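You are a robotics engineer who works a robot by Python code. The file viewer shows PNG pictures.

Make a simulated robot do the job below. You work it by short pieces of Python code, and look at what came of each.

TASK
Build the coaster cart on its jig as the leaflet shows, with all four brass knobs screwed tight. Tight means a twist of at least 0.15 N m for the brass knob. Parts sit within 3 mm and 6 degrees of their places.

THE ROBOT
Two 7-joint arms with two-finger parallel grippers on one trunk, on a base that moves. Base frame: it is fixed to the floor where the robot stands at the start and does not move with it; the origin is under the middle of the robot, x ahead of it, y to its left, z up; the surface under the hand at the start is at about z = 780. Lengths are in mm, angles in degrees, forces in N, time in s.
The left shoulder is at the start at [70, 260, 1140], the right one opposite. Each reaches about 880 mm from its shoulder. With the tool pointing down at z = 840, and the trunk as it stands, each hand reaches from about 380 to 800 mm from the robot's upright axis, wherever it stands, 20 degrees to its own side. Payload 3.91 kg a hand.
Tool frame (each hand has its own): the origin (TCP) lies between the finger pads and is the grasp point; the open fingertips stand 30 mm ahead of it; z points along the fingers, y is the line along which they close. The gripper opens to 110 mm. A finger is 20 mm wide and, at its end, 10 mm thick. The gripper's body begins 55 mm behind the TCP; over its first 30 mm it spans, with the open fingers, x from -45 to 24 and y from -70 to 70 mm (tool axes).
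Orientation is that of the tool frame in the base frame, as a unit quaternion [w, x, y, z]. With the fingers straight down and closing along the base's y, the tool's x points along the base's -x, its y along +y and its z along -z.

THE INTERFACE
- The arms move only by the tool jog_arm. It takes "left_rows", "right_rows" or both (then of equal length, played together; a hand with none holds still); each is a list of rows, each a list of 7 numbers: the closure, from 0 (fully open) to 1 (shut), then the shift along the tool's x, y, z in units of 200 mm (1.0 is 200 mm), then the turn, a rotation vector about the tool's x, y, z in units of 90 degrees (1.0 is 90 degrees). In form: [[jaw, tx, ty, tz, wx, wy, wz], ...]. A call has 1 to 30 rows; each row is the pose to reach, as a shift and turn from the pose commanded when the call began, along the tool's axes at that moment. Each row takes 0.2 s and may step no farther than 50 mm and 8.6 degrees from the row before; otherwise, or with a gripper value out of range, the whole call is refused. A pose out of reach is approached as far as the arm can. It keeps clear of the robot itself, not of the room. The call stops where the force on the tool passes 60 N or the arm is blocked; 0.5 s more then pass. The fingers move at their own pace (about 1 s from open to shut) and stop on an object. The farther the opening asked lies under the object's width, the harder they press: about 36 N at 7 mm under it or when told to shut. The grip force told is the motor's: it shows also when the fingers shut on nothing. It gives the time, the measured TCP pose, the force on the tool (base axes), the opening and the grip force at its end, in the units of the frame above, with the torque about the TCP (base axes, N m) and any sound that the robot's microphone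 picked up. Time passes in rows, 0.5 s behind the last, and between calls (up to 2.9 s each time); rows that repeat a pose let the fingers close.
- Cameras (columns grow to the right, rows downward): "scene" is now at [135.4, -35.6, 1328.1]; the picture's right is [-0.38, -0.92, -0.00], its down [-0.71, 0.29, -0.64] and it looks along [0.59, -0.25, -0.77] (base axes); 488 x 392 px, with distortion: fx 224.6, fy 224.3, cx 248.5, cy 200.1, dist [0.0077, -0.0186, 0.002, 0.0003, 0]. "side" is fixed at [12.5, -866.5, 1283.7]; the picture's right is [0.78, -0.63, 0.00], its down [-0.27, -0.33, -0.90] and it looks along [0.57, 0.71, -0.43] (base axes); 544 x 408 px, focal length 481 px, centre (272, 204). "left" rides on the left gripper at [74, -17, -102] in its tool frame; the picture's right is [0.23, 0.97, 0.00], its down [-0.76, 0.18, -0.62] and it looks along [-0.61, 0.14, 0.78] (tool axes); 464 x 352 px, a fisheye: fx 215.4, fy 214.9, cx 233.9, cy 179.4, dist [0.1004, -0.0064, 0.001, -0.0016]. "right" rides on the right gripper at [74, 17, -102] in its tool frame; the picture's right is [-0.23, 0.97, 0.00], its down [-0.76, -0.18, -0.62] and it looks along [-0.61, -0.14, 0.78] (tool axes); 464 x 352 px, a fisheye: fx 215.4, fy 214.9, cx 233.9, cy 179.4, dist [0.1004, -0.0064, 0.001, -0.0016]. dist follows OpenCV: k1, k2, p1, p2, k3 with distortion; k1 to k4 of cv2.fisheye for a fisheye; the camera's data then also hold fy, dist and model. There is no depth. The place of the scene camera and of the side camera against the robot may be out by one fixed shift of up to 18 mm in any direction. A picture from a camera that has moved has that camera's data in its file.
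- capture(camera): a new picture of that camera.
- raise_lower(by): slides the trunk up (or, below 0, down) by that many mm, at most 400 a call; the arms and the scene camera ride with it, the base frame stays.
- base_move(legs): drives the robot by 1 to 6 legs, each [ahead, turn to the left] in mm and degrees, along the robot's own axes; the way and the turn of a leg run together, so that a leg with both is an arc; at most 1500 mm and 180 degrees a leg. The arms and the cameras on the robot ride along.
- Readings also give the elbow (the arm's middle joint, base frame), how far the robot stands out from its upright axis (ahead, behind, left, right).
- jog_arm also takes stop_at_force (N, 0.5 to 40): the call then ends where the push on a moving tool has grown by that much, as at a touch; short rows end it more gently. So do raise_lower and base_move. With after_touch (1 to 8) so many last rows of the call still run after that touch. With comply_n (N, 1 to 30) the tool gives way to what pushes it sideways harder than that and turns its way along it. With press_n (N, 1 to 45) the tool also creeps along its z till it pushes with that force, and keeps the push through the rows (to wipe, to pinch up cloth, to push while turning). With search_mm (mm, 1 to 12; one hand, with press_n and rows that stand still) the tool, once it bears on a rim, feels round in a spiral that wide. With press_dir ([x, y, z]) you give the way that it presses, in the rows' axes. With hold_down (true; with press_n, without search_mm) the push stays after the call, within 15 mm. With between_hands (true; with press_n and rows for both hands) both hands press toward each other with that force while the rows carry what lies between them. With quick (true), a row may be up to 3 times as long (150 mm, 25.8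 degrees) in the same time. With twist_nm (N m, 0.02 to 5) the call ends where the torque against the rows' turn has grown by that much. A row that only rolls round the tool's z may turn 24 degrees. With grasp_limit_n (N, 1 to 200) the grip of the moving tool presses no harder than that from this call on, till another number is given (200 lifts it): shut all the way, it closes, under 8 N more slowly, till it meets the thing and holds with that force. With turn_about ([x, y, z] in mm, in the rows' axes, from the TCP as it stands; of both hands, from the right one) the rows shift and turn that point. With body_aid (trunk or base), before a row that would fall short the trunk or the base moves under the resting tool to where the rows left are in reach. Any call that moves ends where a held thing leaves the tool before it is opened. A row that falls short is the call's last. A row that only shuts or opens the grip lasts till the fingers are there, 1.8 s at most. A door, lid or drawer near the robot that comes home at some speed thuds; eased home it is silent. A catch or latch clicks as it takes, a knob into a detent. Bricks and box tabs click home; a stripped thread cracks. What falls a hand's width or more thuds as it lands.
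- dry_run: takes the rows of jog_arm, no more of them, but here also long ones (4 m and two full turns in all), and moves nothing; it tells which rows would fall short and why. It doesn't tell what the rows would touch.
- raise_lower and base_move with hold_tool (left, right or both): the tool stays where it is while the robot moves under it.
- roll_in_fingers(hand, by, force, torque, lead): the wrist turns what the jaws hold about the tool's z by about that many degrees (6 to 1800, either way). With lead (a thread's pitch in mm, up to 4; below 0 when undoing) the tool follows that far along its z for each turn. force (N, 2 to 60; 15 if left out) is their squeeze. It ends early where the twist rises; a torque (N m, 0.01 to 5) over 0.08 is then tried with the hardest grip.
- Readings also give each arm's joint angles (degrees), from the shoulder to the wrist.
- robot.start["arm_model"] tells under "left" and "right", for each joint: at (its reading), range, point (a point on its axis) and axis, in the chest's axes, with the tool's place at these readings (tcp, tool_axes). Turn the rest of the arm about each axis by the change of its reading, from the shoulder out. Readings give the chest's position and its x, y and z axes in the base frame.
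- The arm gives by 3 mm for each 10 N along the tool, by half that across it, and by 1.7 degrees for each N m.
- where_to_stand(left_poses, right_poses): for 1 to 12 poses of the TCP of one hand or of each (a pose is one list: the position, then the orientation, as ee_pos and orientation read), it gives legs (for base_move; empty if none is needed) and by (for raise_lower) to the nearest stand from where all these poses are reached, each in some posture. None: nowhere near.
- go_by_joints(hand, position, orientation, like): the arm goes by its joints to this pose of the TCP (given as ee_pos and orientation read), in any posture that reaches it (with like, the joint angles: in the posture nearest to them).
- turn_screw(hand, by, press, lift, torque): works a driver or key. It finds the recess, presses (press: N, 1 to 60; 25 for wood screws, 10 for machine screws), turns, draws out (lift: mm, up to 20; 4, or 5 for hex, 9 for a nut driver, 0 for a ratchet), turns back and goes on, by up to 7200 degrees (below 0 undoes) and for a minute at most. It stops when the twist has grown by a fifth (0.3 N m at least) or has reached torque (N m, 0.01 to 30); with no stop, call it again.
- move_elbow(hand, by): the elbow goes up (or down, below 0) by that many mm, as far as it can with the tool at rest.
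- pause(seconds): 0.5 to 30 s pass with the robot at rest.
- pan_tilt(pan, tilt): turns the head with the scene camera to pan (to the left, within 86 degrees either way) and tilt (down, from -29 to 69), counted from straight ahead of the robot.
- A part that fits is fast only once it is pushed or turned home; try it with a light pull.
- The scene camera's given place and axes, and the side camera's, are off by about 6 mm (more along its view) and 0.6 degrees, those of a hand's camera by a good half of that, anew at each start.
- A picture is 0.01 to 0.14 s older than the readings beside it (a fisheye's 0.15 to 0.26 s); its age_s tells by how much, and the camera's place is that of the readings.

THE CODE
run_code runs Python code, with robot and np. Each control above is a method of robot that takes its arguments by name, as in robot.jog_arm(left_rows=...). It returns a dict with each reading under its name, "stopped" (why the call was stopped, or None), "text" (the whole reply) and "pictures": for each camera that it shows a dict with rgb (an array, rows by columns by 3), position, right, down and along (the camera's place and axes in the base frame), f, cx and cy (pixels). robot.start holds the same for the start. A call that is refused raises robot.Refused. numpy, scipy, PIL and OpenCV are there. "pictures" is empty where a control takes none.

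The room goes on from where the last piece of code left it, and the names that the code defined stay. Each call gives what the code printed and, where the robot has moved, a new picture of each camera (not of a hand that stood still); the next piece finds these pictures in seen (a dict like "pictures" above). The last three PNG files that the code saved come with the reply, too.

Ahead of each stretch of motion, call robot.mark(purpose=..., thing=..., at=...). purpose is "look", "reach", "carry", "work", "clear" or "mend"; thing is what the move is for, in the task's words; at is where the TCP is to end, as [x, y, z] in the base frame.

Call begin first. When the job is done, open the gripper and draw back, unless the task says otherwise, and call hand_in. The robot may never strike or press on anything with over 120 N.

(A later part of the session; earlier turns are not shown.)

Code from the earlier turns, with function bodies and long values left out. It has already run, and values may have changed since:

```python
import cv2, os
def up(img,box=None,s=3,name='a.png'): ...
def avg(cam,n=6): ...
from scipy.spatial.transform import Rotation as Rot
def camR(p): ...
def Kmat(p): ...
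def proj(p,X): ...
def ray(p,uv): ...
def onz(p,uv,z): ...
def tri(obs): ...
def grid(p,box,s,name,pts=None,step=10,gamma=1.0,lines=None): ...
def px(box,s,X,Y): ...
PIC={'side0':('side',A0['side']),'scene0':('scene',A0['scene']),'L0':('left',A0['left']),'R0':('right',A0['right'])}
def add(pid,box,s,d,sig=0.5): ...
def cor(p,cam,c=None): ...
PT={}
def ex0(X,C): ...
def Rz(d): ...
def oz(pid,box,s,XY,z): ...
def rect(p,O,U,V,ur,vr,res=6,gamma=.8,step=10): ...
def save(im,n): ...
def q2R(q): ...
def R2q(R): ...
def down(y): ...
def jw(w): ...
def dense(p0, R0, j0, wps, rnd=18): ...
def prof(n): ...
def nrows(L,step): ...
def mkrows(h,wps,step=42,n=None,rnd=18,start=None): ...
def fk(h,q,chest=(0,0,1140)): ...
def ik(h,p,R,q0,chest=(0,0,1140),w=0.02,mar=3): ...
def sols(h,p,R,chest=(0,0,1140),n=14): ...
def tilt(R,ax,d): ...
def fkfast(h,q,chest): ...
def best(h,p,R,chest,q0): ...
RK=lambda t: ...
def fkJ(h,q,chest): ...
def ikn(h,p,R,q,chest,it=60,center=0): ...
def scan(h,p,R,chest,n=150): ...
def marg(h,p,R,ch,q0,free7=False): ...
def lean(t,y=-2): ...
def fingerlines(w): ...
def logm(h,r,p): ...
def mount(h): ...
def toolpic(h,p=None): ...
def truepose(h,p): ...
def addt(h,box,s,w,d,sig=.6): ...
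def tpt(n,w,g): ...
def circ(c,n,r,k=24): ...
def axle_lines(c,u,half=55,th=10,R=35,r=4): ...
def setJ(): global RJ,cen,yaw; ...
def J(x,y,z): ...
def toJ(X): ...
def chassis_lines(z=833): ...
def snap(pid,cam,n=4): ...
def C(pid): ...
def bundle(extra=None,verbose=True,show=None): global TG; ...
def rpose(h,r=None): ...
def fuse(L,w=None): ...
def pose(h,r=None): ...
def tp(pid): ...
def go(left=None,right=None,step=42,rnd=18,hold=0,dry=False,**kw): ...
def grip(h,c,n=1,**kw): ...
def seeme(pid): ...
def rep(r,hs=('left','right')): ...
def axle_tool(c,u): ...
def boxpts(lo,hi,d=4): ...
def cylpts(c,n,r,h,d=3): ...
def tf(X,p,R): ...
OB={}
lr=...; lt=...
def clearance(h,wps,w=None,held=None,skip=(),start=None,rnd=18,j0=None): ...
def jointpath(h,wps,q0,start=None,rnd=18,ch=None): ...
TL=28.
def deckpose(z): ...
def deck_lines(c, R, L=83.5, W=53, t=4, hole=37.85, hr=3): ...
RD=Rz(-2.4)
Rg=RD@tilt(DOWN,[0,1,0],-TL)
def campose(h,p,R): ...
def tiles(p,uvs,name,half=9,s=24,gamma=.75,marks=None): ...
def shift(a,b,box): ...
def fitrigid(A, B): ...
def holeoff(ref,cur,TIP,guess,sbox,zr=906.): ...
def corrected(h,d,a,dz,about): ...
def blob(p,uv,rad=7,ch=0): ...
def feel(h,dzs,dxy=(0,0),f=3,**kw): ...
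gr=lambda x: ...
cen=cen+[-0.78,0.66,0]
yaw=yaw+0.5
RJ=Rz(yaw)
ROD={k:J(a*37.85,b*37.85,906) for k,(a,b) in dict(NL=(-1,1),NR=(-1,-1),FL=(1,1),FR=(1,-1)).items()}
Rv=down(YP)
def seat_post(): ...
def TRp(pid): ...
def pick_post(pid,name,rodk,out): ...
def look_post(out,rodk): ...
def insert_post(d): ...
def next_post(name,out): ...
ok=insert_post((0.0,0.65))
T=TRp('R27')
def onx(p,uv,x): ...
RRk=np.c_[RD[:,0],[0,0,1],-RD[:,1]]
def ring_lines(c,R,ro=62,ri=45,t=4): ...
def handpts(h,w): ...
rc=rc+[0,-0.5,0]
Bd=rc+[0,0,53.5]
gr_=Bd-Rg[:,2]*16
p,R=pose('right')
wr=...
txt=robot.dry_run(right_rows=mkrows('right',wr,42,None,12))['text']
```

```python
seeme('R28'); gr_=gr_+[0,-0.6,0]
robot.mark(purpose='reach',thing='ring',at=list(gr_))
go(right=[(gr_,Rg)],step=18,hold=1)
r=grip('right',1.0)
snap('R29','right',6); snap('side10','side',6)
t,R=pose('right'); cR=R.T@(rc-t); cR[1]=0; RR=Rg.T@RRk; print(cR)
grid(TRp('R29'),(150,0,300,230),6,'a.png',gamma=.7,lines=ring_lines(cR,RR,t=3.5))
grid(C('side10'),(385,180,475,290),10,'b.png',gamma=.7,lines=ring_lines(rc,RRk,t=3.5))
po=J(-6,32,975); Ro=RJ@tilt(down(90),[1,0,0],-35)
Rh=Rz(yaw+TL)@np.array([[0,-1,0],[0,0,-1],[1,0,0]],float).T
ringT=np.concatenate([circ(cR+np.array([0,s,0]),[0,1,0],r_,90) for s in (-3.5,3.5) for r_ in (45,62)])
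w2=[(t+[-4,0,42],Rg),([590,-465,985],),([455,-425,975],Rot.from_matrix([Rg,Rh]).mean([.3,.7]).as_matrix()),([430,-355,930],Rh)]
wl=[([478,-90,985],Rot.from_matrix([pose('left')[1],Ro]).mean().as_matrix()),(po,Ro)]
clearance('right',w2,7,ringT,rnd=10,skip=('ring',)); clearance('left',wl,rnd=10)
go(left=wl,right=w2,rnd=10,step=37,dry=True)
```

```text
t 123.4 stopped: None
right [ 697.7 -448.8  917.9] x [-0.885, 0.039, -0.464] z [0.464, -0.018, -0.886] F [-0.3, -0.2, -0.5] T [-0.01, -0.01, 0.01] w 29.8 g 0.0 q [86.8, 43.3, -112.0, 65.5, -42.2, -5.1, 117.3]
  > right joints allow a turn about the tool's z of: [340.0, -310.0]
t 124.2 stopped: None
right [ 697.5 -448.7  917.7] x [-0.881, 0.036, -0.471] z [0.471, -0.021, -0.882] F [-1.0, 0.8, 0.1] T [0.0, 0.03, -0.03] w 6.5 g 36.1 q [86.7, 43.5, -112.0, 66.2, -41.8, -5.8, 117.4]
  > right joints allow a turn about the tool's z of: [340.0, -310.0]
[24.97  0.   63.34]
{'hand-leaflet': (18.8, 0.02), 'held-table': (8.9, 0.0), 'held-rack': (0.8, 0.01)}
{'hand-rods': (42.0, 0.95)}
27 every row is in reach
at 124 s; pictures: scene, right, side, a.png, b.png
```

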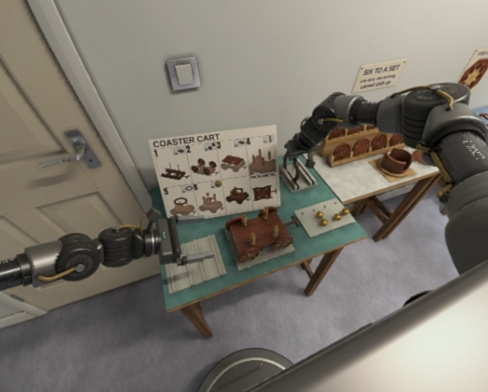

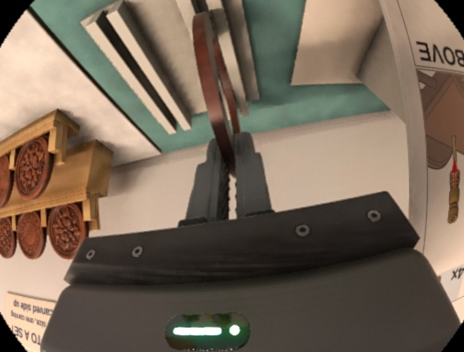

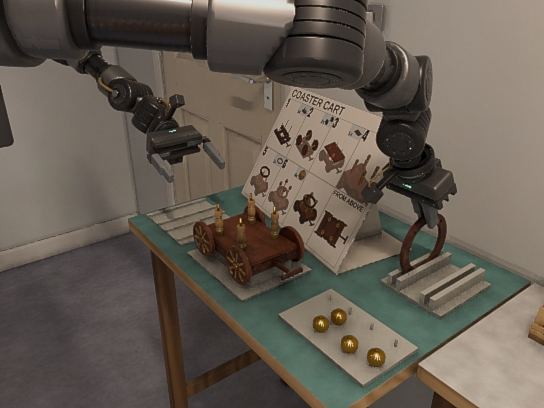

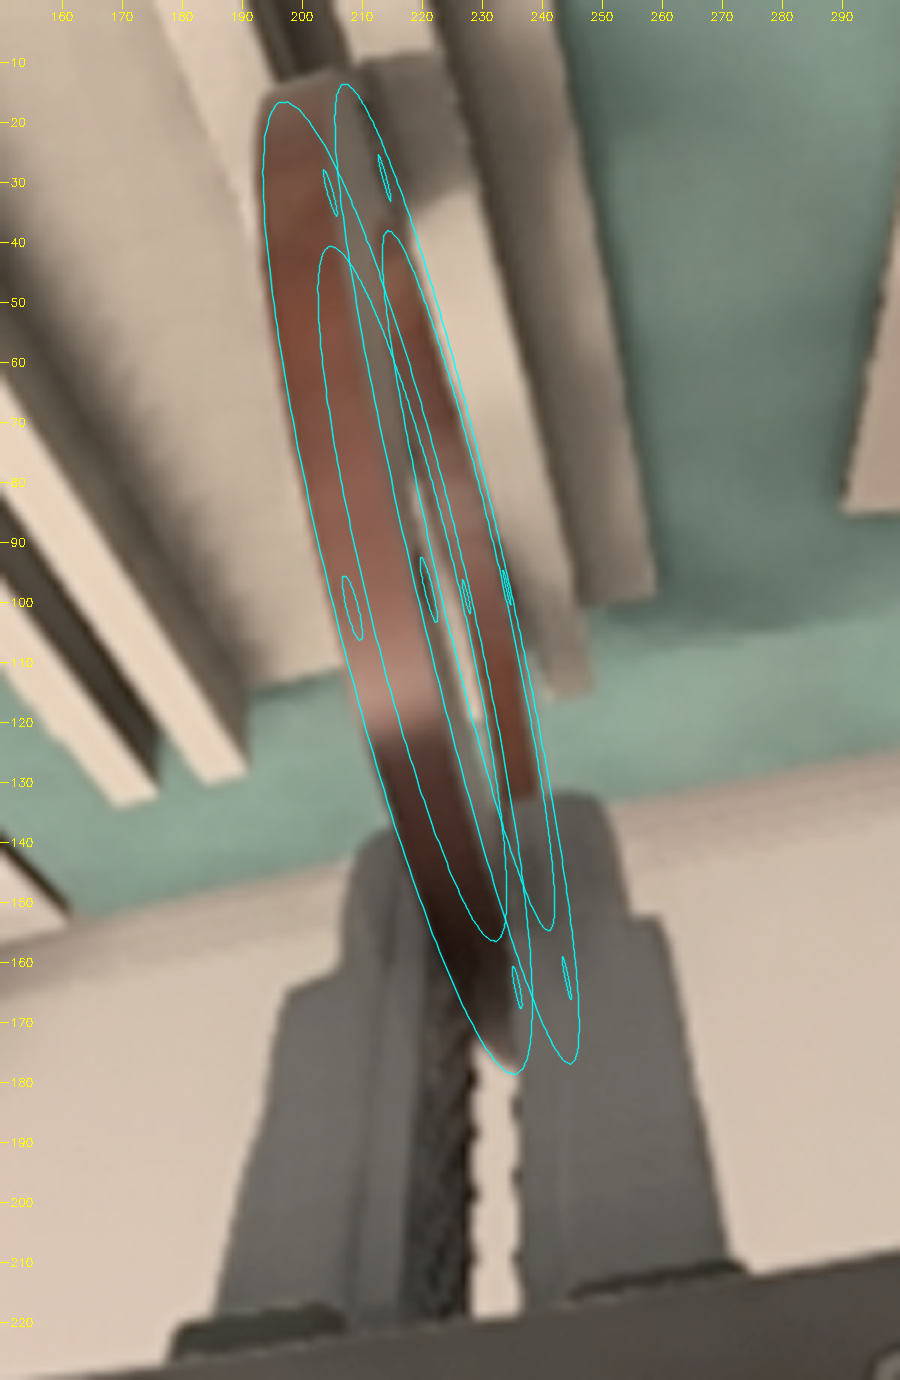

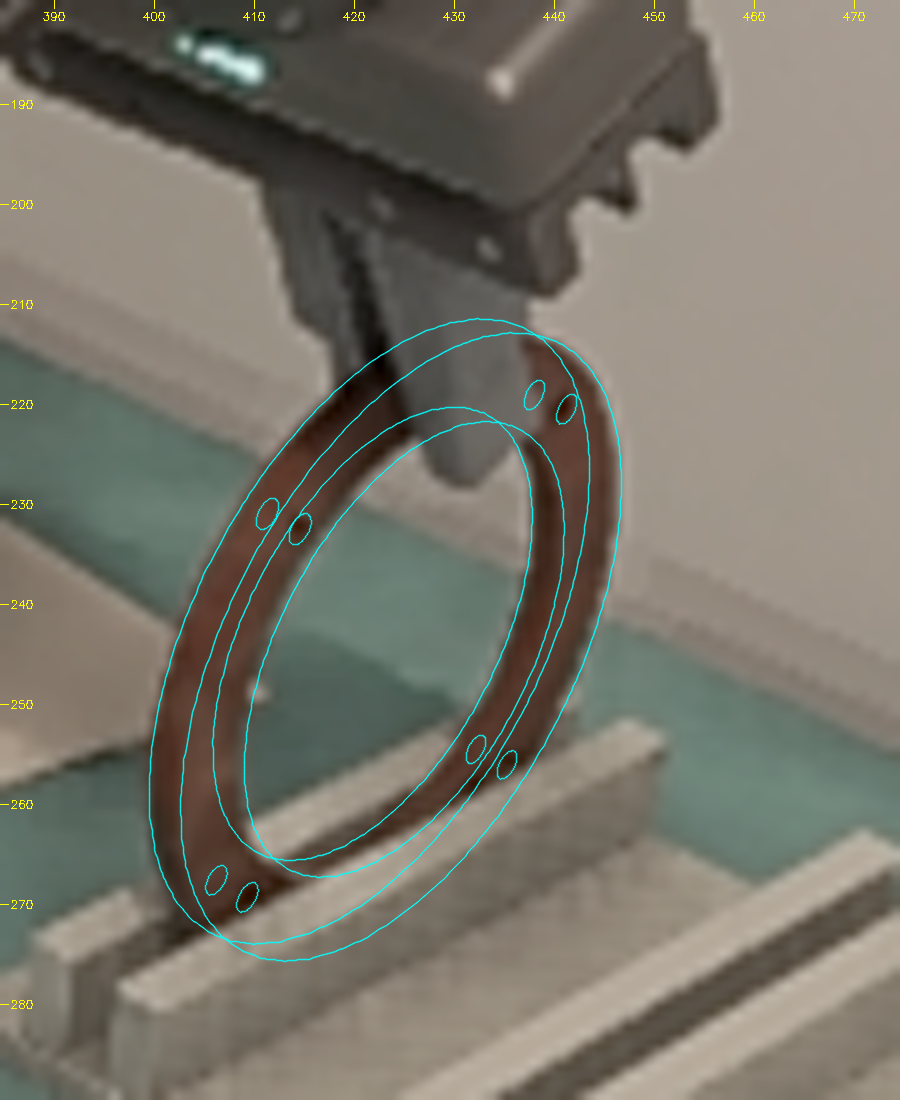

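```python
def ringpose(z,c=None): return (J(0,0,z) if c is None else np.r_[c[:2],z])-Rh@cR
robot.mark(purpose='carry',thing='ring',at=list(ringpose(895)))
go(left=wl,right=w2,rnd=10,step=37,hold=2)
snap('L30','left',12); snap('R30','right',4)
cL=C('L30'); gs=[proj(cL,ROD[k])[0] for k in ('FR','NR','FL','NL')]; print(np.array(gs))
grid(cL,(130,0,320,220),5,'a.png',gamma=.75,pts=list(ROD.values()))
tiles(cL,gs,'b.png',half=11,s=22)
grid(TRp('R30'),(150,0,350,230),5,'c.png',gamma=.7,lines=ring_lines(cR,RR,t=3.5)[:4])
```

```text
t 130.1 stopped: None
left [ 477.6 -173.7  975.2] x [-0.026, -0.818, 0.574] z [-0.017, -0.574, -0.819] F [-0.6, 0.2, -0.2] T [0.0, 0.02, 0.03] w 110.1 g 0.1 q [92.6, -5.2, -111.1, 85.5, -33.8, 3.8, -88.3]
right [ 428.3 -356.6  929.4] x [0.448, -0.894, -0.0] z [0.894, 0.448, -0.002] F [-0.4, 0.2, 0.2] T [0.0, -0.02, -0.01] w 6.5 g 36.0 q [38.2, 67.8, -116.2, 111.6, 69.0, 4.5, -38.2]
  > left joints allow a turn about the tool's z of: [110.0, -290.0]
  > right joints allow a turn about the tool's z of: [210.0, -130.0]
[[187.14  82.57]
 [268.76 100.04]
 [170.8  165.79]
 [254.45 180.4 ]]
at 130 s; pictures: scene, right, left, side, a.png, b.png, c.png
```

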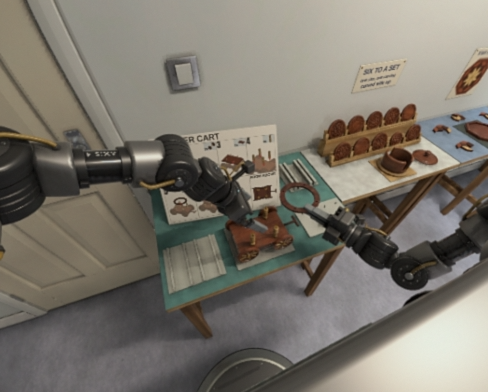

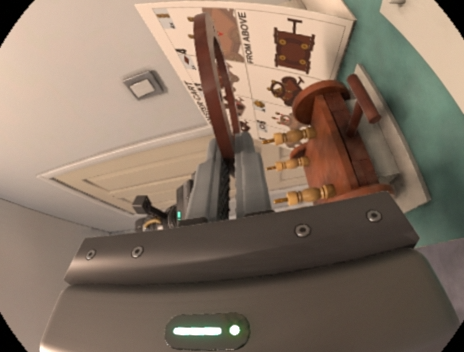

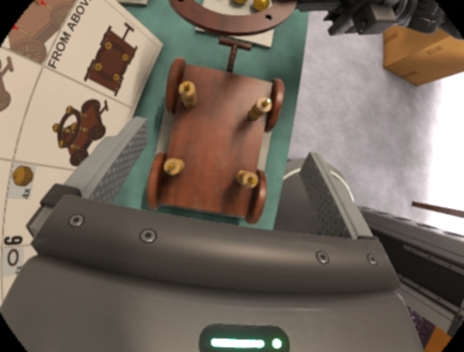

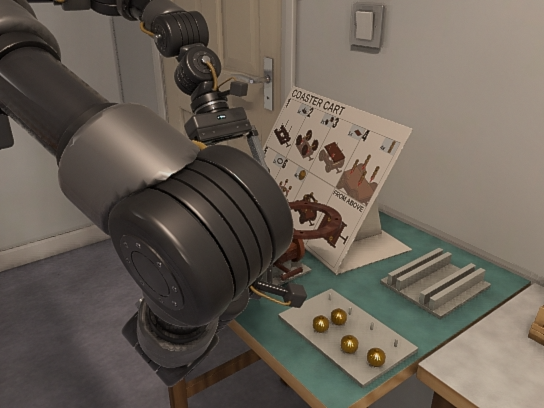

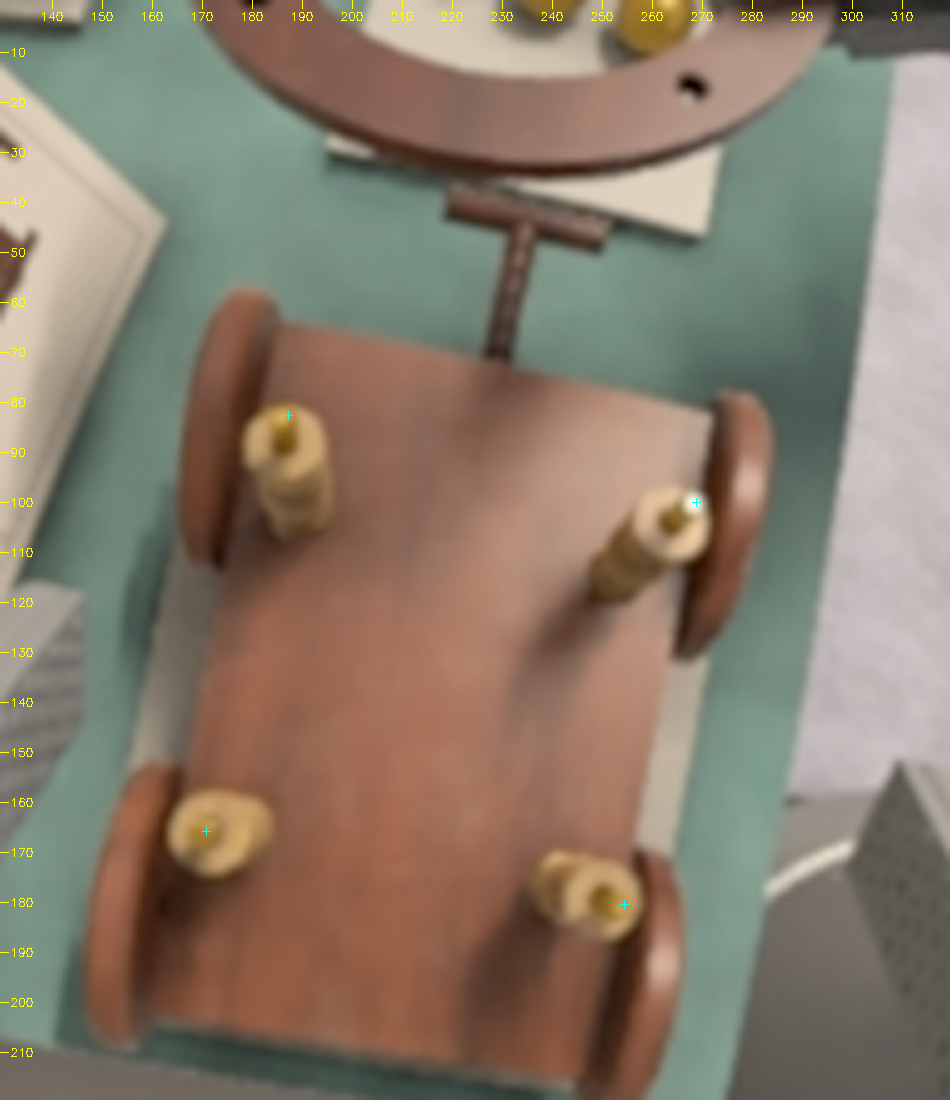

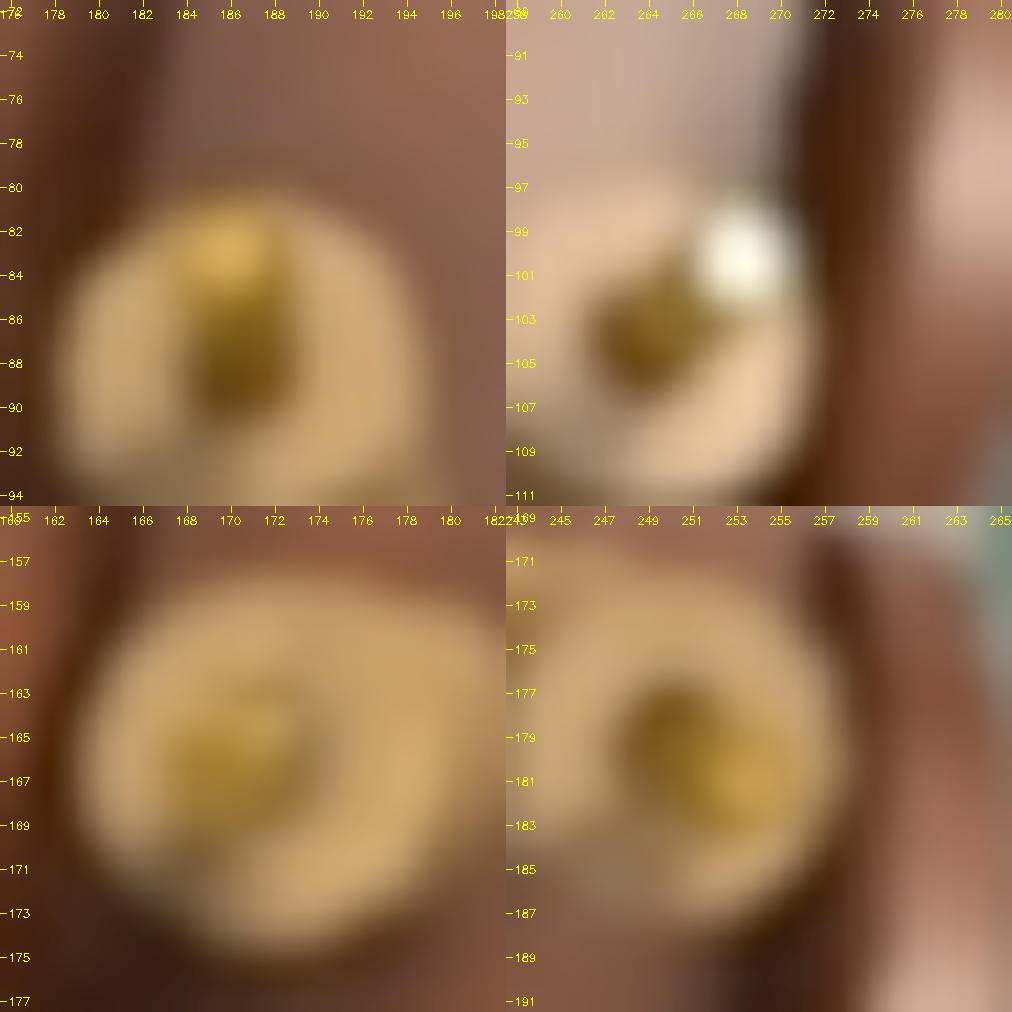

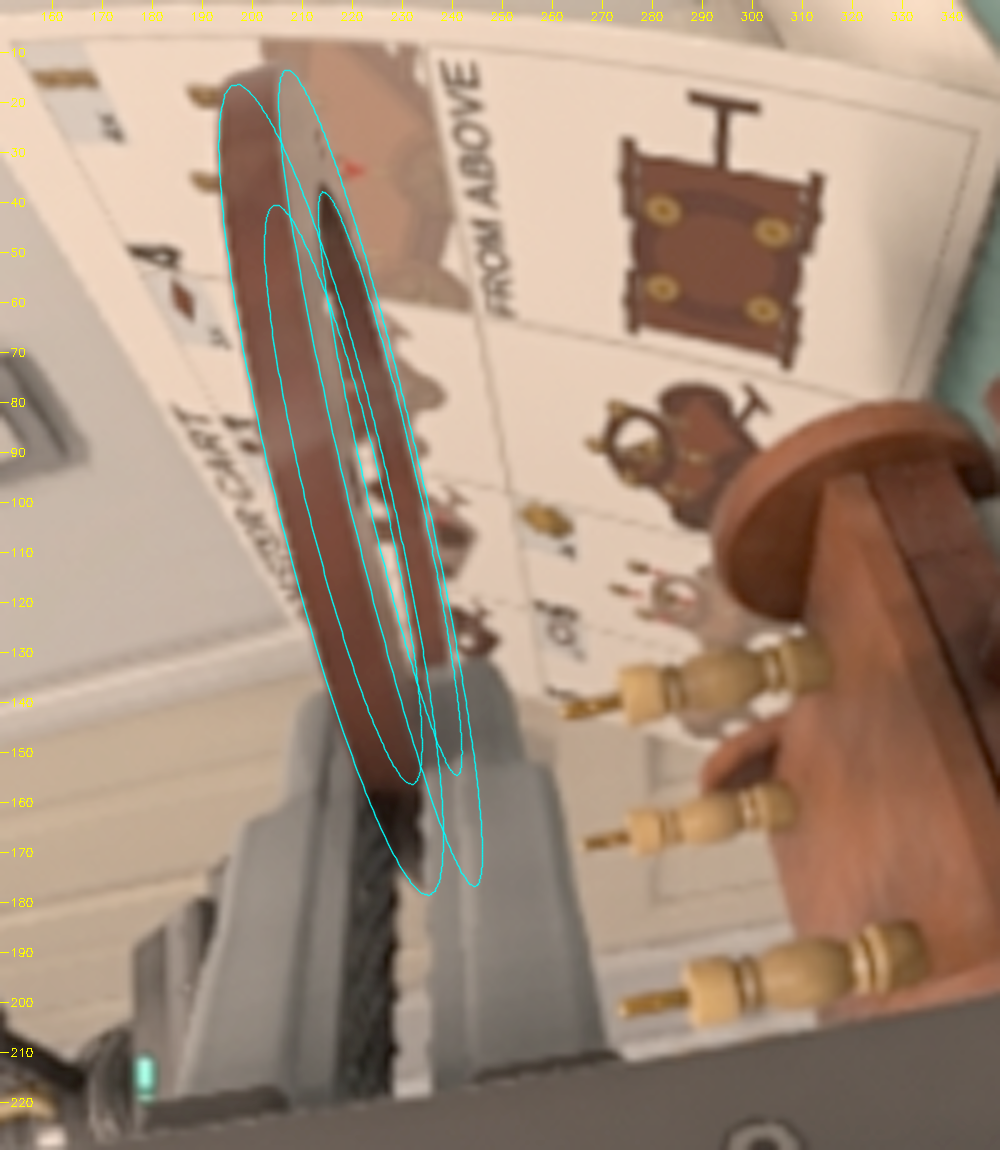

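```python
TIP2={'tFR':(185.7,82.9),'tNR':(268.2,100.2),'tFL':(169.4,166.3),'tNL':(253.7,180.9)}
X=onz(C('L30'),np.array(list(TIP2.values())),906); sq=np.array([[1,-1],[-1,-1],[1,1],[-1,1]])*37.85
f_=fitrigid(sq,X[:,:2]); print(f_,cen,yaw)
seeme('R30')
c_=(f_[0]+cen[:2])/2; Rh=Rz(f_[1]+TL)@np.array([[0,-1,0],[0,0,-1],[1,0,0]],float).T
go(right=[(ringpose(920,c_)+[0,-40,0],Rh),(ringpose(914,c_),)],step=30,rnd=10,hold=4)
snap('L31','left',12); snap('R31','right',6)
cL=C('L30'); gs=[proj(cL,x+[0,0,11])[0] for x in X]
grid(C('L31'),(130,40,330,220),6,'a.png',gamma=.75,pts=X+[0,0,11])
grid(C('R31'),(185,0,290,130),9,'b.png',gamma=.8)
```

```text
(array([ 483.77, -206.5 ]), np.float64(-1.5217120606414336), np.float64(1.0053778808004625), array([0.22, 0.2 , 0.15, 0.11])) [ 482.9  -206.98  906.32] -1.5781137131633511
t 132.6 stopped: None
right [ 415.9 -213.2  916. ] x [0.448, -0.894, -0.004] z [0.894, 0.448, -0.002] F [-0.2, -0.1, -0.3] T [0.0, 0.03, 0.01] w 6.5 g 36.3 q [27.8, 50.8, -106.8, 119.2, 69.5, -5.9, -61.4]
  > right joints allow a turn about the tool's z of: [230.0, -110.0]
at 133 s; pictures: scene, right, side, a.png, b.png
```

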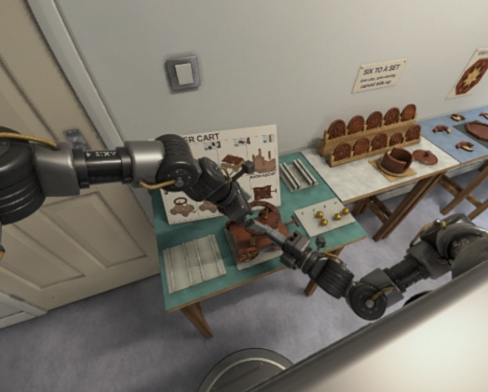

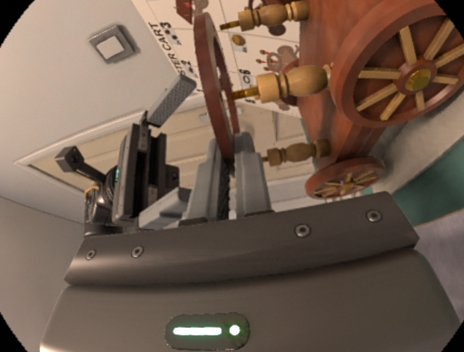

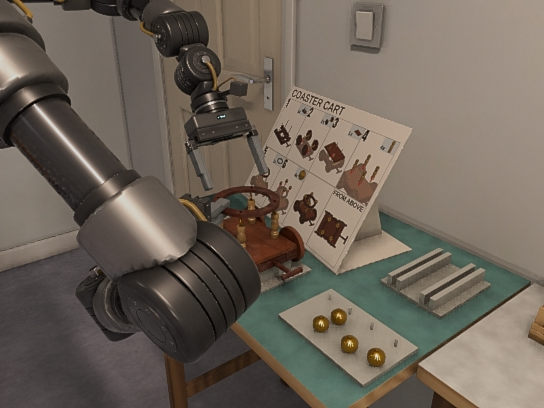

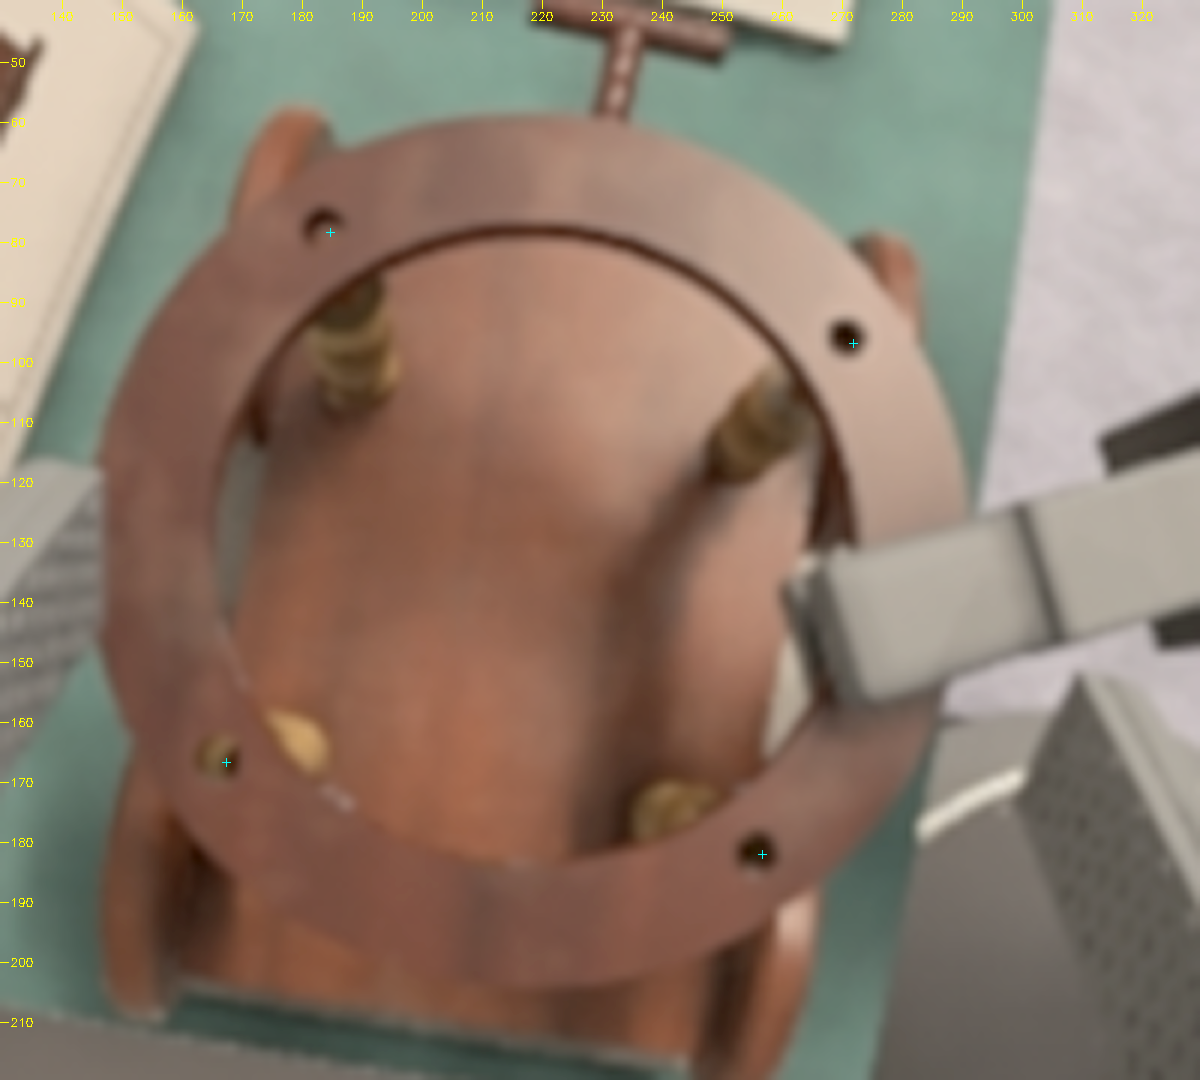

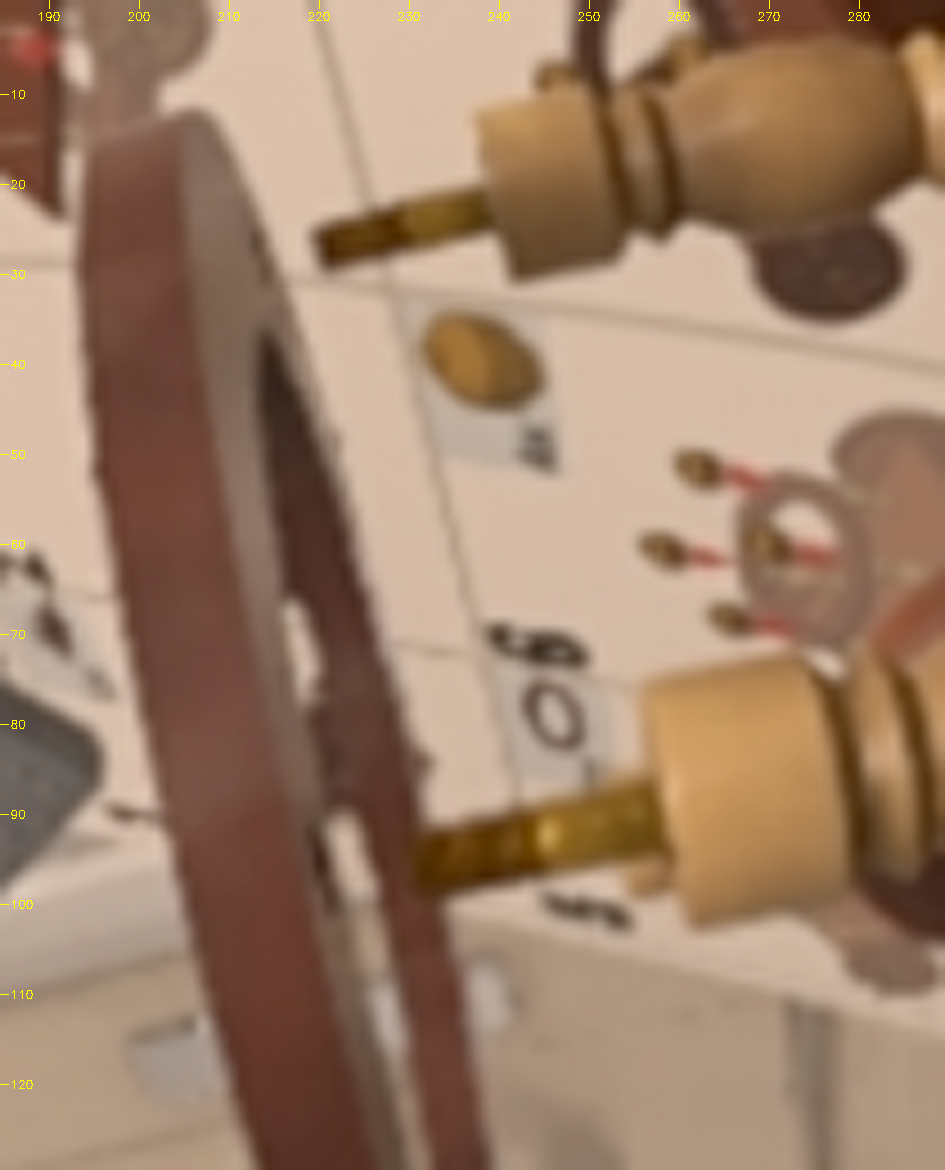

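```python
d,a,z,H=holeoff('L30','L31',TIP2,[(183.5,77.5),(270.7,96),(166,166),(255.8,181.7)],(60,20,150,110))
tiles(C('L31'),H,'a.png',marks=[proj(C('L31'),circ(onz(C('L31'),v,z)[0],[0,0,1],3.0)) for v in H])
```

```text
shift [-0.02  0.29] holes [[182.96, 76.59], [270.61, 95.79], [166.05, 166.56], [255.71, 181.39]] dia px [np.float64(6.8), np.float64(6.8), np.float64(7.5), np.float64(7.2)]
top z 918.40 move [-1.27  0.55] turn -0.20 [0.59 0.36 0.48 0.1 ]
at 133 s; pictures: a.png
```

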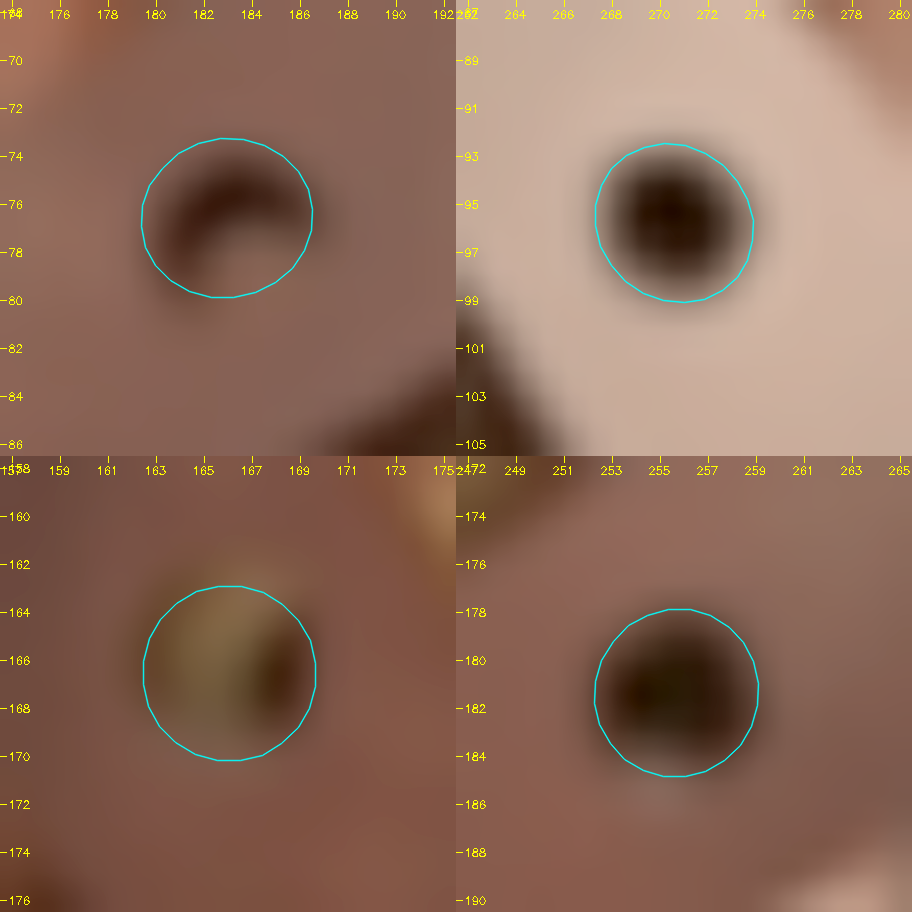

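```python
def manual(ref,cur,TIP,H,sbox=(60,20,150,110),zr=906.):
    sh=shift(PIC[ref][1],PIC[cur][1],sbox); cL=C(ref); H=np.array(H); Rr=onz(cL,np.array(list(TIP.values())),zr)[:,:2]; z=zr+12
    for i in range(4):
        d,a,s,res=fitrigid(onz(cL,H-sh,z)[:,:2],Rr); z=cL['position'][2]-(cL['position'][2]-z)*s
    print('top z %.2f move'%z,d,'turn %.2f'%a,res); return d,a,z,H
d,a,z,H=manual('L30','L31',TIP2,[(183.5,77.6),(270.6,95.8),(165.9,165.7),(255.7,181.7)])
go(right=[corrected('right',d,a,-3.3,cen)],step=2,hold=4)
snap('L32','left',12); snap('R32','right',6)
X2=onz(C('L30'),np.array(list(TIP2.values())),906)+[0,0,z-3.3-906]; gs=proj(C('L30'),X2)+shift(PIC['L30'][1],PIC['L32'][1],(60,20,150,110))
tiles(C('L32'),gs,'a.png',marks=[proj(C('L30'),circ(x,[0,0,1],3.0))+(gs[0]-proj(C('L30'),X2[0])[0]) for x in X2]); print(gs)
grid(C('R32'),(185,0,290,130),9,'b.png',gamma=.7)
```

```text
top z 917.46 move [-1.13  0.61] turn -0.02 [0.11 0.23 0.18 0.27]
t 134.1 stopped: None
right [ 415.4 -211.9  911.3] x [0.448, -0.894, -0.004] z [0.894, 0.448, -0.002] F [0.4, 0.1, -0.6] T [-0.02, 0.02, -0.01] w 6.5 g 36.0 q [27.5, 50.5, -106.7, 118.7, 69.6, -5.6, -61.2]
  > right joints allow a turn about the tool's z of: [230.0, -110.0]
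[[185.01  79.79]
 [270.91  97.95]
 [167.91 166.73]
 [255.88 181.94]]
at 134 s; pictures: scene, right, side, a.png, b.png
```

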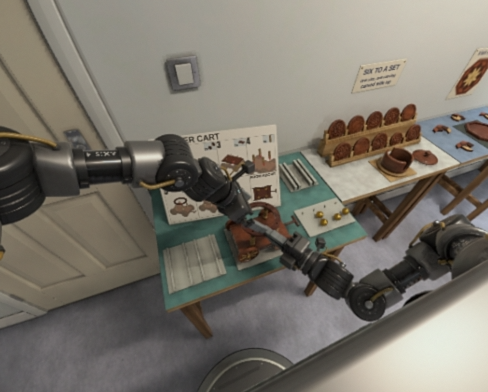

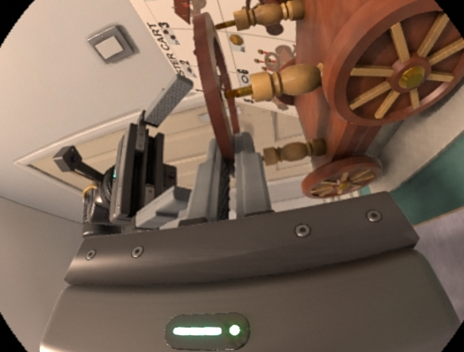

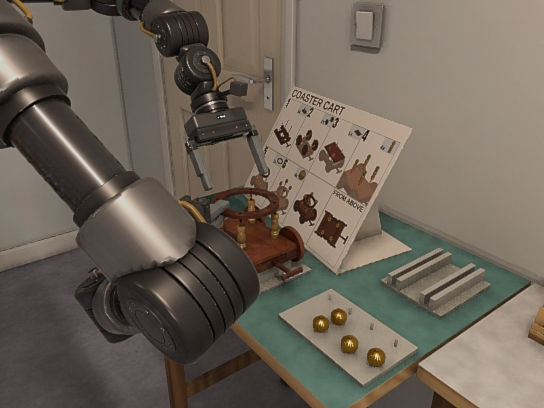

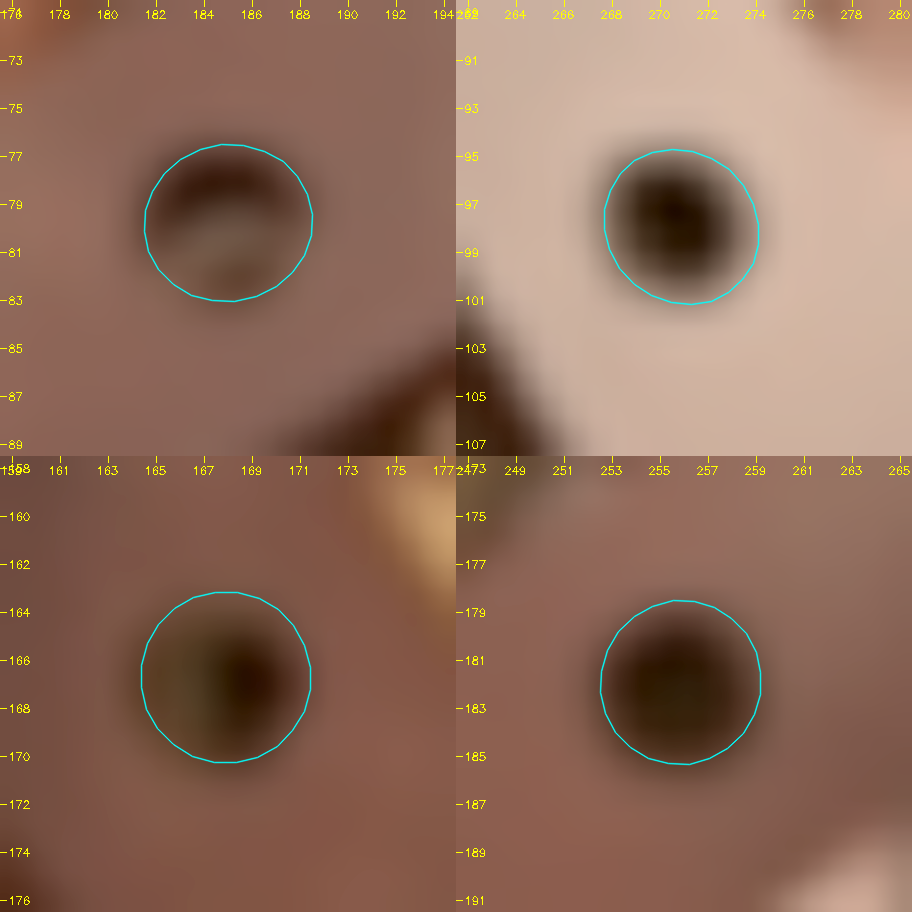

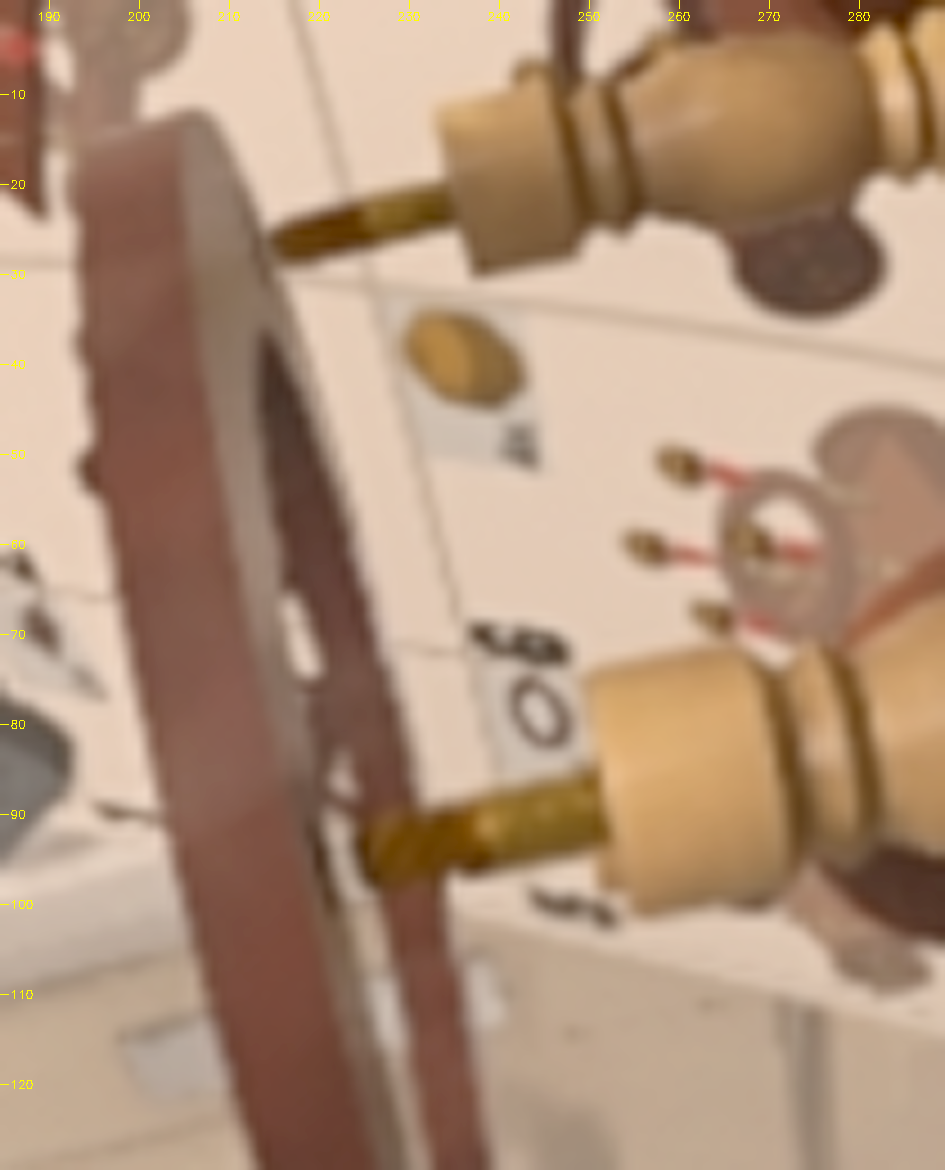

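```python
r=feel('right',[1.5,3,4.5,6.5,9,12,14.5,17,19],f=4)
snap('L33','left',6); snap('R33','right',6)
grid(C('L33'),(130,40,330,220),5,'a.png',gamma=.75)
grid(C('R33'),(170,0,290,190),7,'b.png',gamma=.7)
```

```text
t 136.7 stopped: stopped in row 9 (right hand): the force on the tool changed by as much as was asked; the commanded pose now lies on the row's line, as far along as the tool got
right [ 414.9 -213.3  895.3] x [0.448, -0.894, 0.001] z [0.894, 0.448, 0.001] F [0.2, -0.1, -0.4] T [0.0, -0.03, 0.02] w 6.5 g 36.3 q [26.3, 49.2, -106.2, 114.7, 69.7, -4.0, -59.3]
  > right joints allow a turn about the tool's z of: [230.0, -110.0]
  > stopped in row 9 (right hand): the force on the tool changed by as much as was asked; the commanded pose now lies on the row's line, as far along as the tool got
at 137 s; pictures: scene, right, side, a.png, b.png
```

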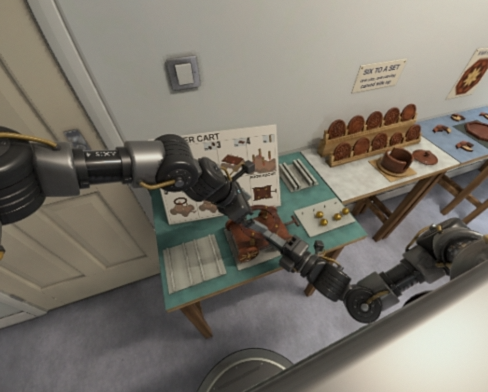

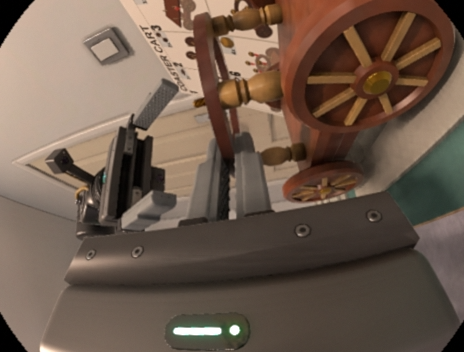

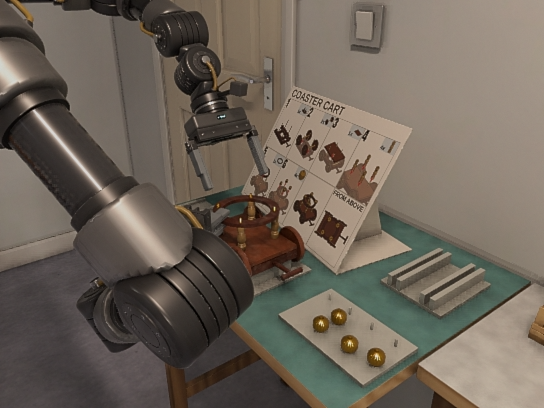

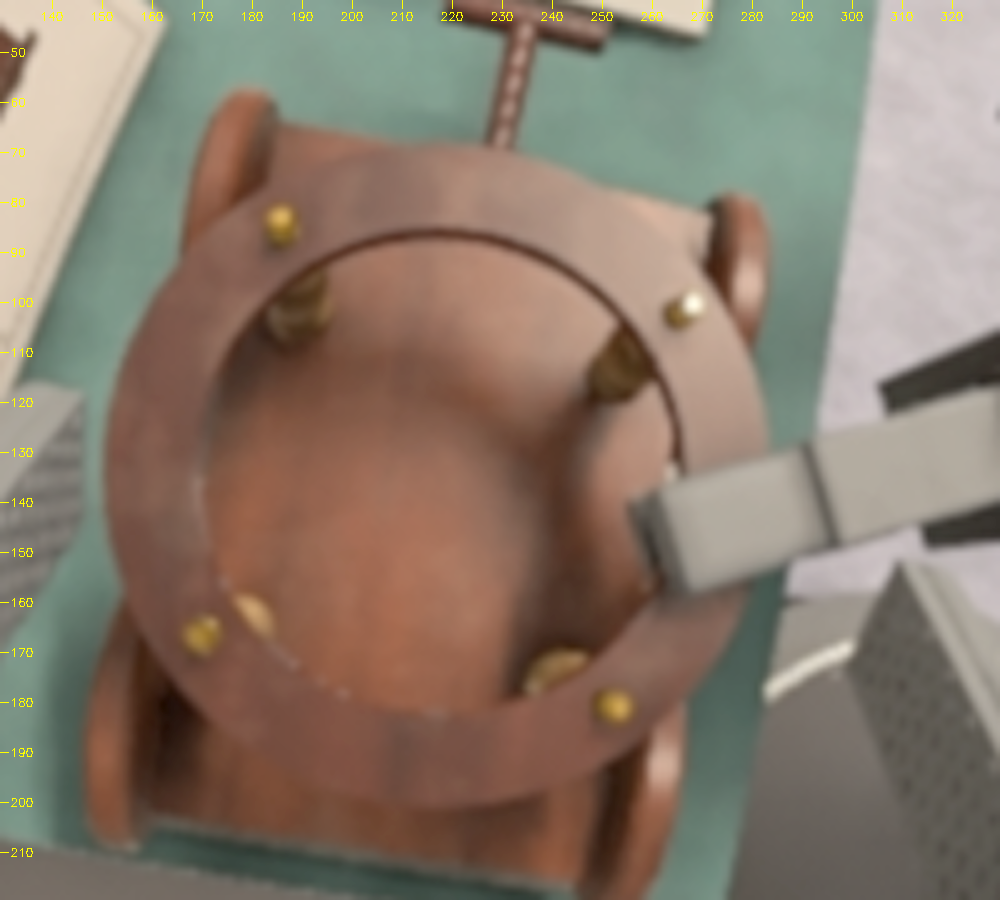

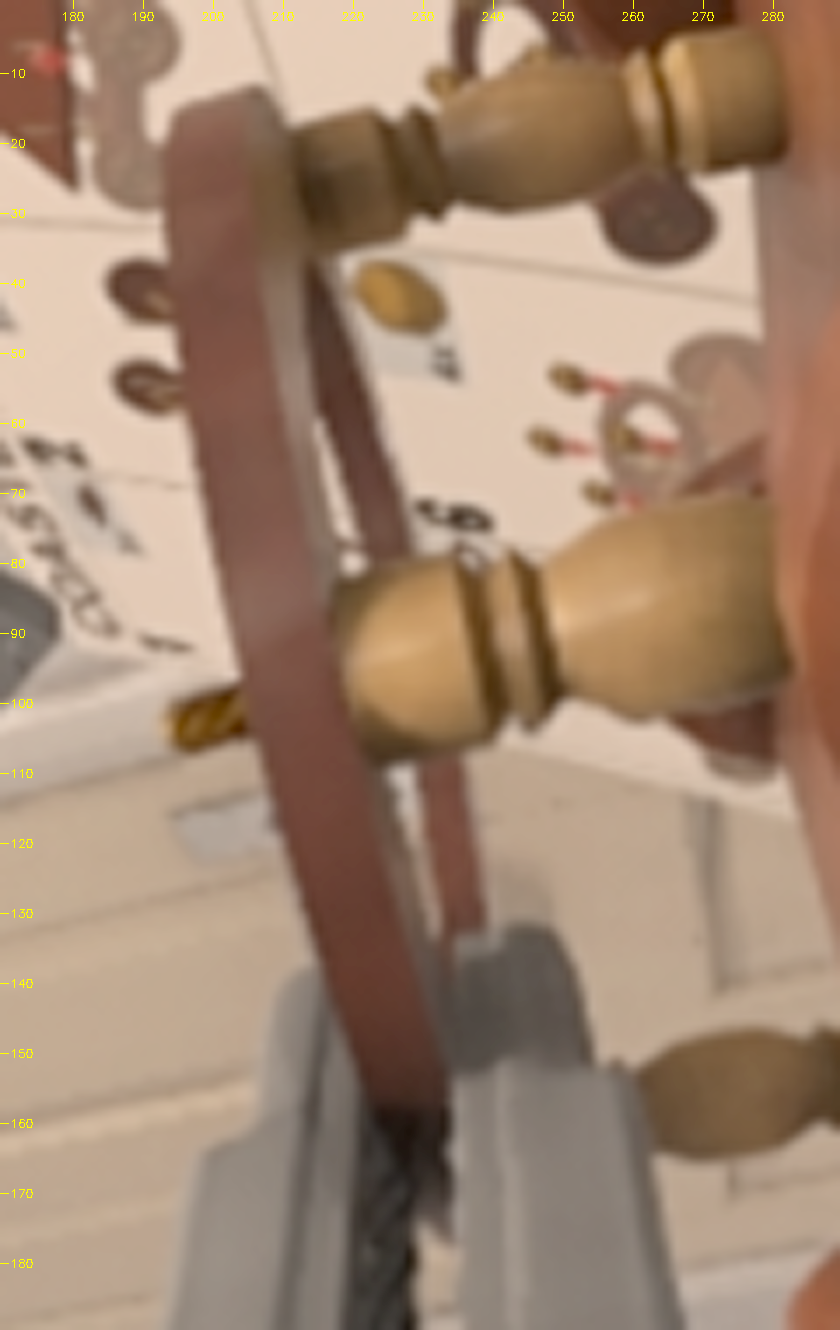

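```python
def crop(pid,box,s,gm=.6):
    im=PIC[pid][1]['rgb'][box[1]:box[3],box[0]:box[2]]; im=cv2.resize(im,None,fx=s,fy=s,interpolation=cv2.INTER_LANCZOS4); return (255*(im/255.)**gm).astype(np.uint8)
save(np.vstack([crop('R33',(185,90,245,115),18),crop('R32',(215,82,275,107),18),crop('R14',(175,95,235,120),18)]),'a.png')
snap('side11','side',16)
def knob_lines(c,r=13,zs=(-12.5,0,12.5)): return [circ(np.array(c)+[0,0,zs[0]],[0,0,1],5),circ(c,[0,0,1],r),circ(np.array(c)+[0,0,zs[2]],[0,0,1],3)]
grid(C('side11'),(305,300,395,375),14,'b.png',gamma=.7,lines=knob_lines(PT['k3']))
grid(C('R19'),(160,0,250,95),12,'c.png',gamma=.7,lines=knob_lines(PT['k1']))
print([PT['k%d'%i] for i in (1,2,3,4)])
```

```text
[array([ 484.42, -452.37,  799.39]), array([ 449.97, -446.9 ,  799.38]), array([ 450.81, -506.83,  799.43]), array([ 460.04, -549.56,  799.4 ])]
at 137 s; pictures: a.png, b.png, c.png
```

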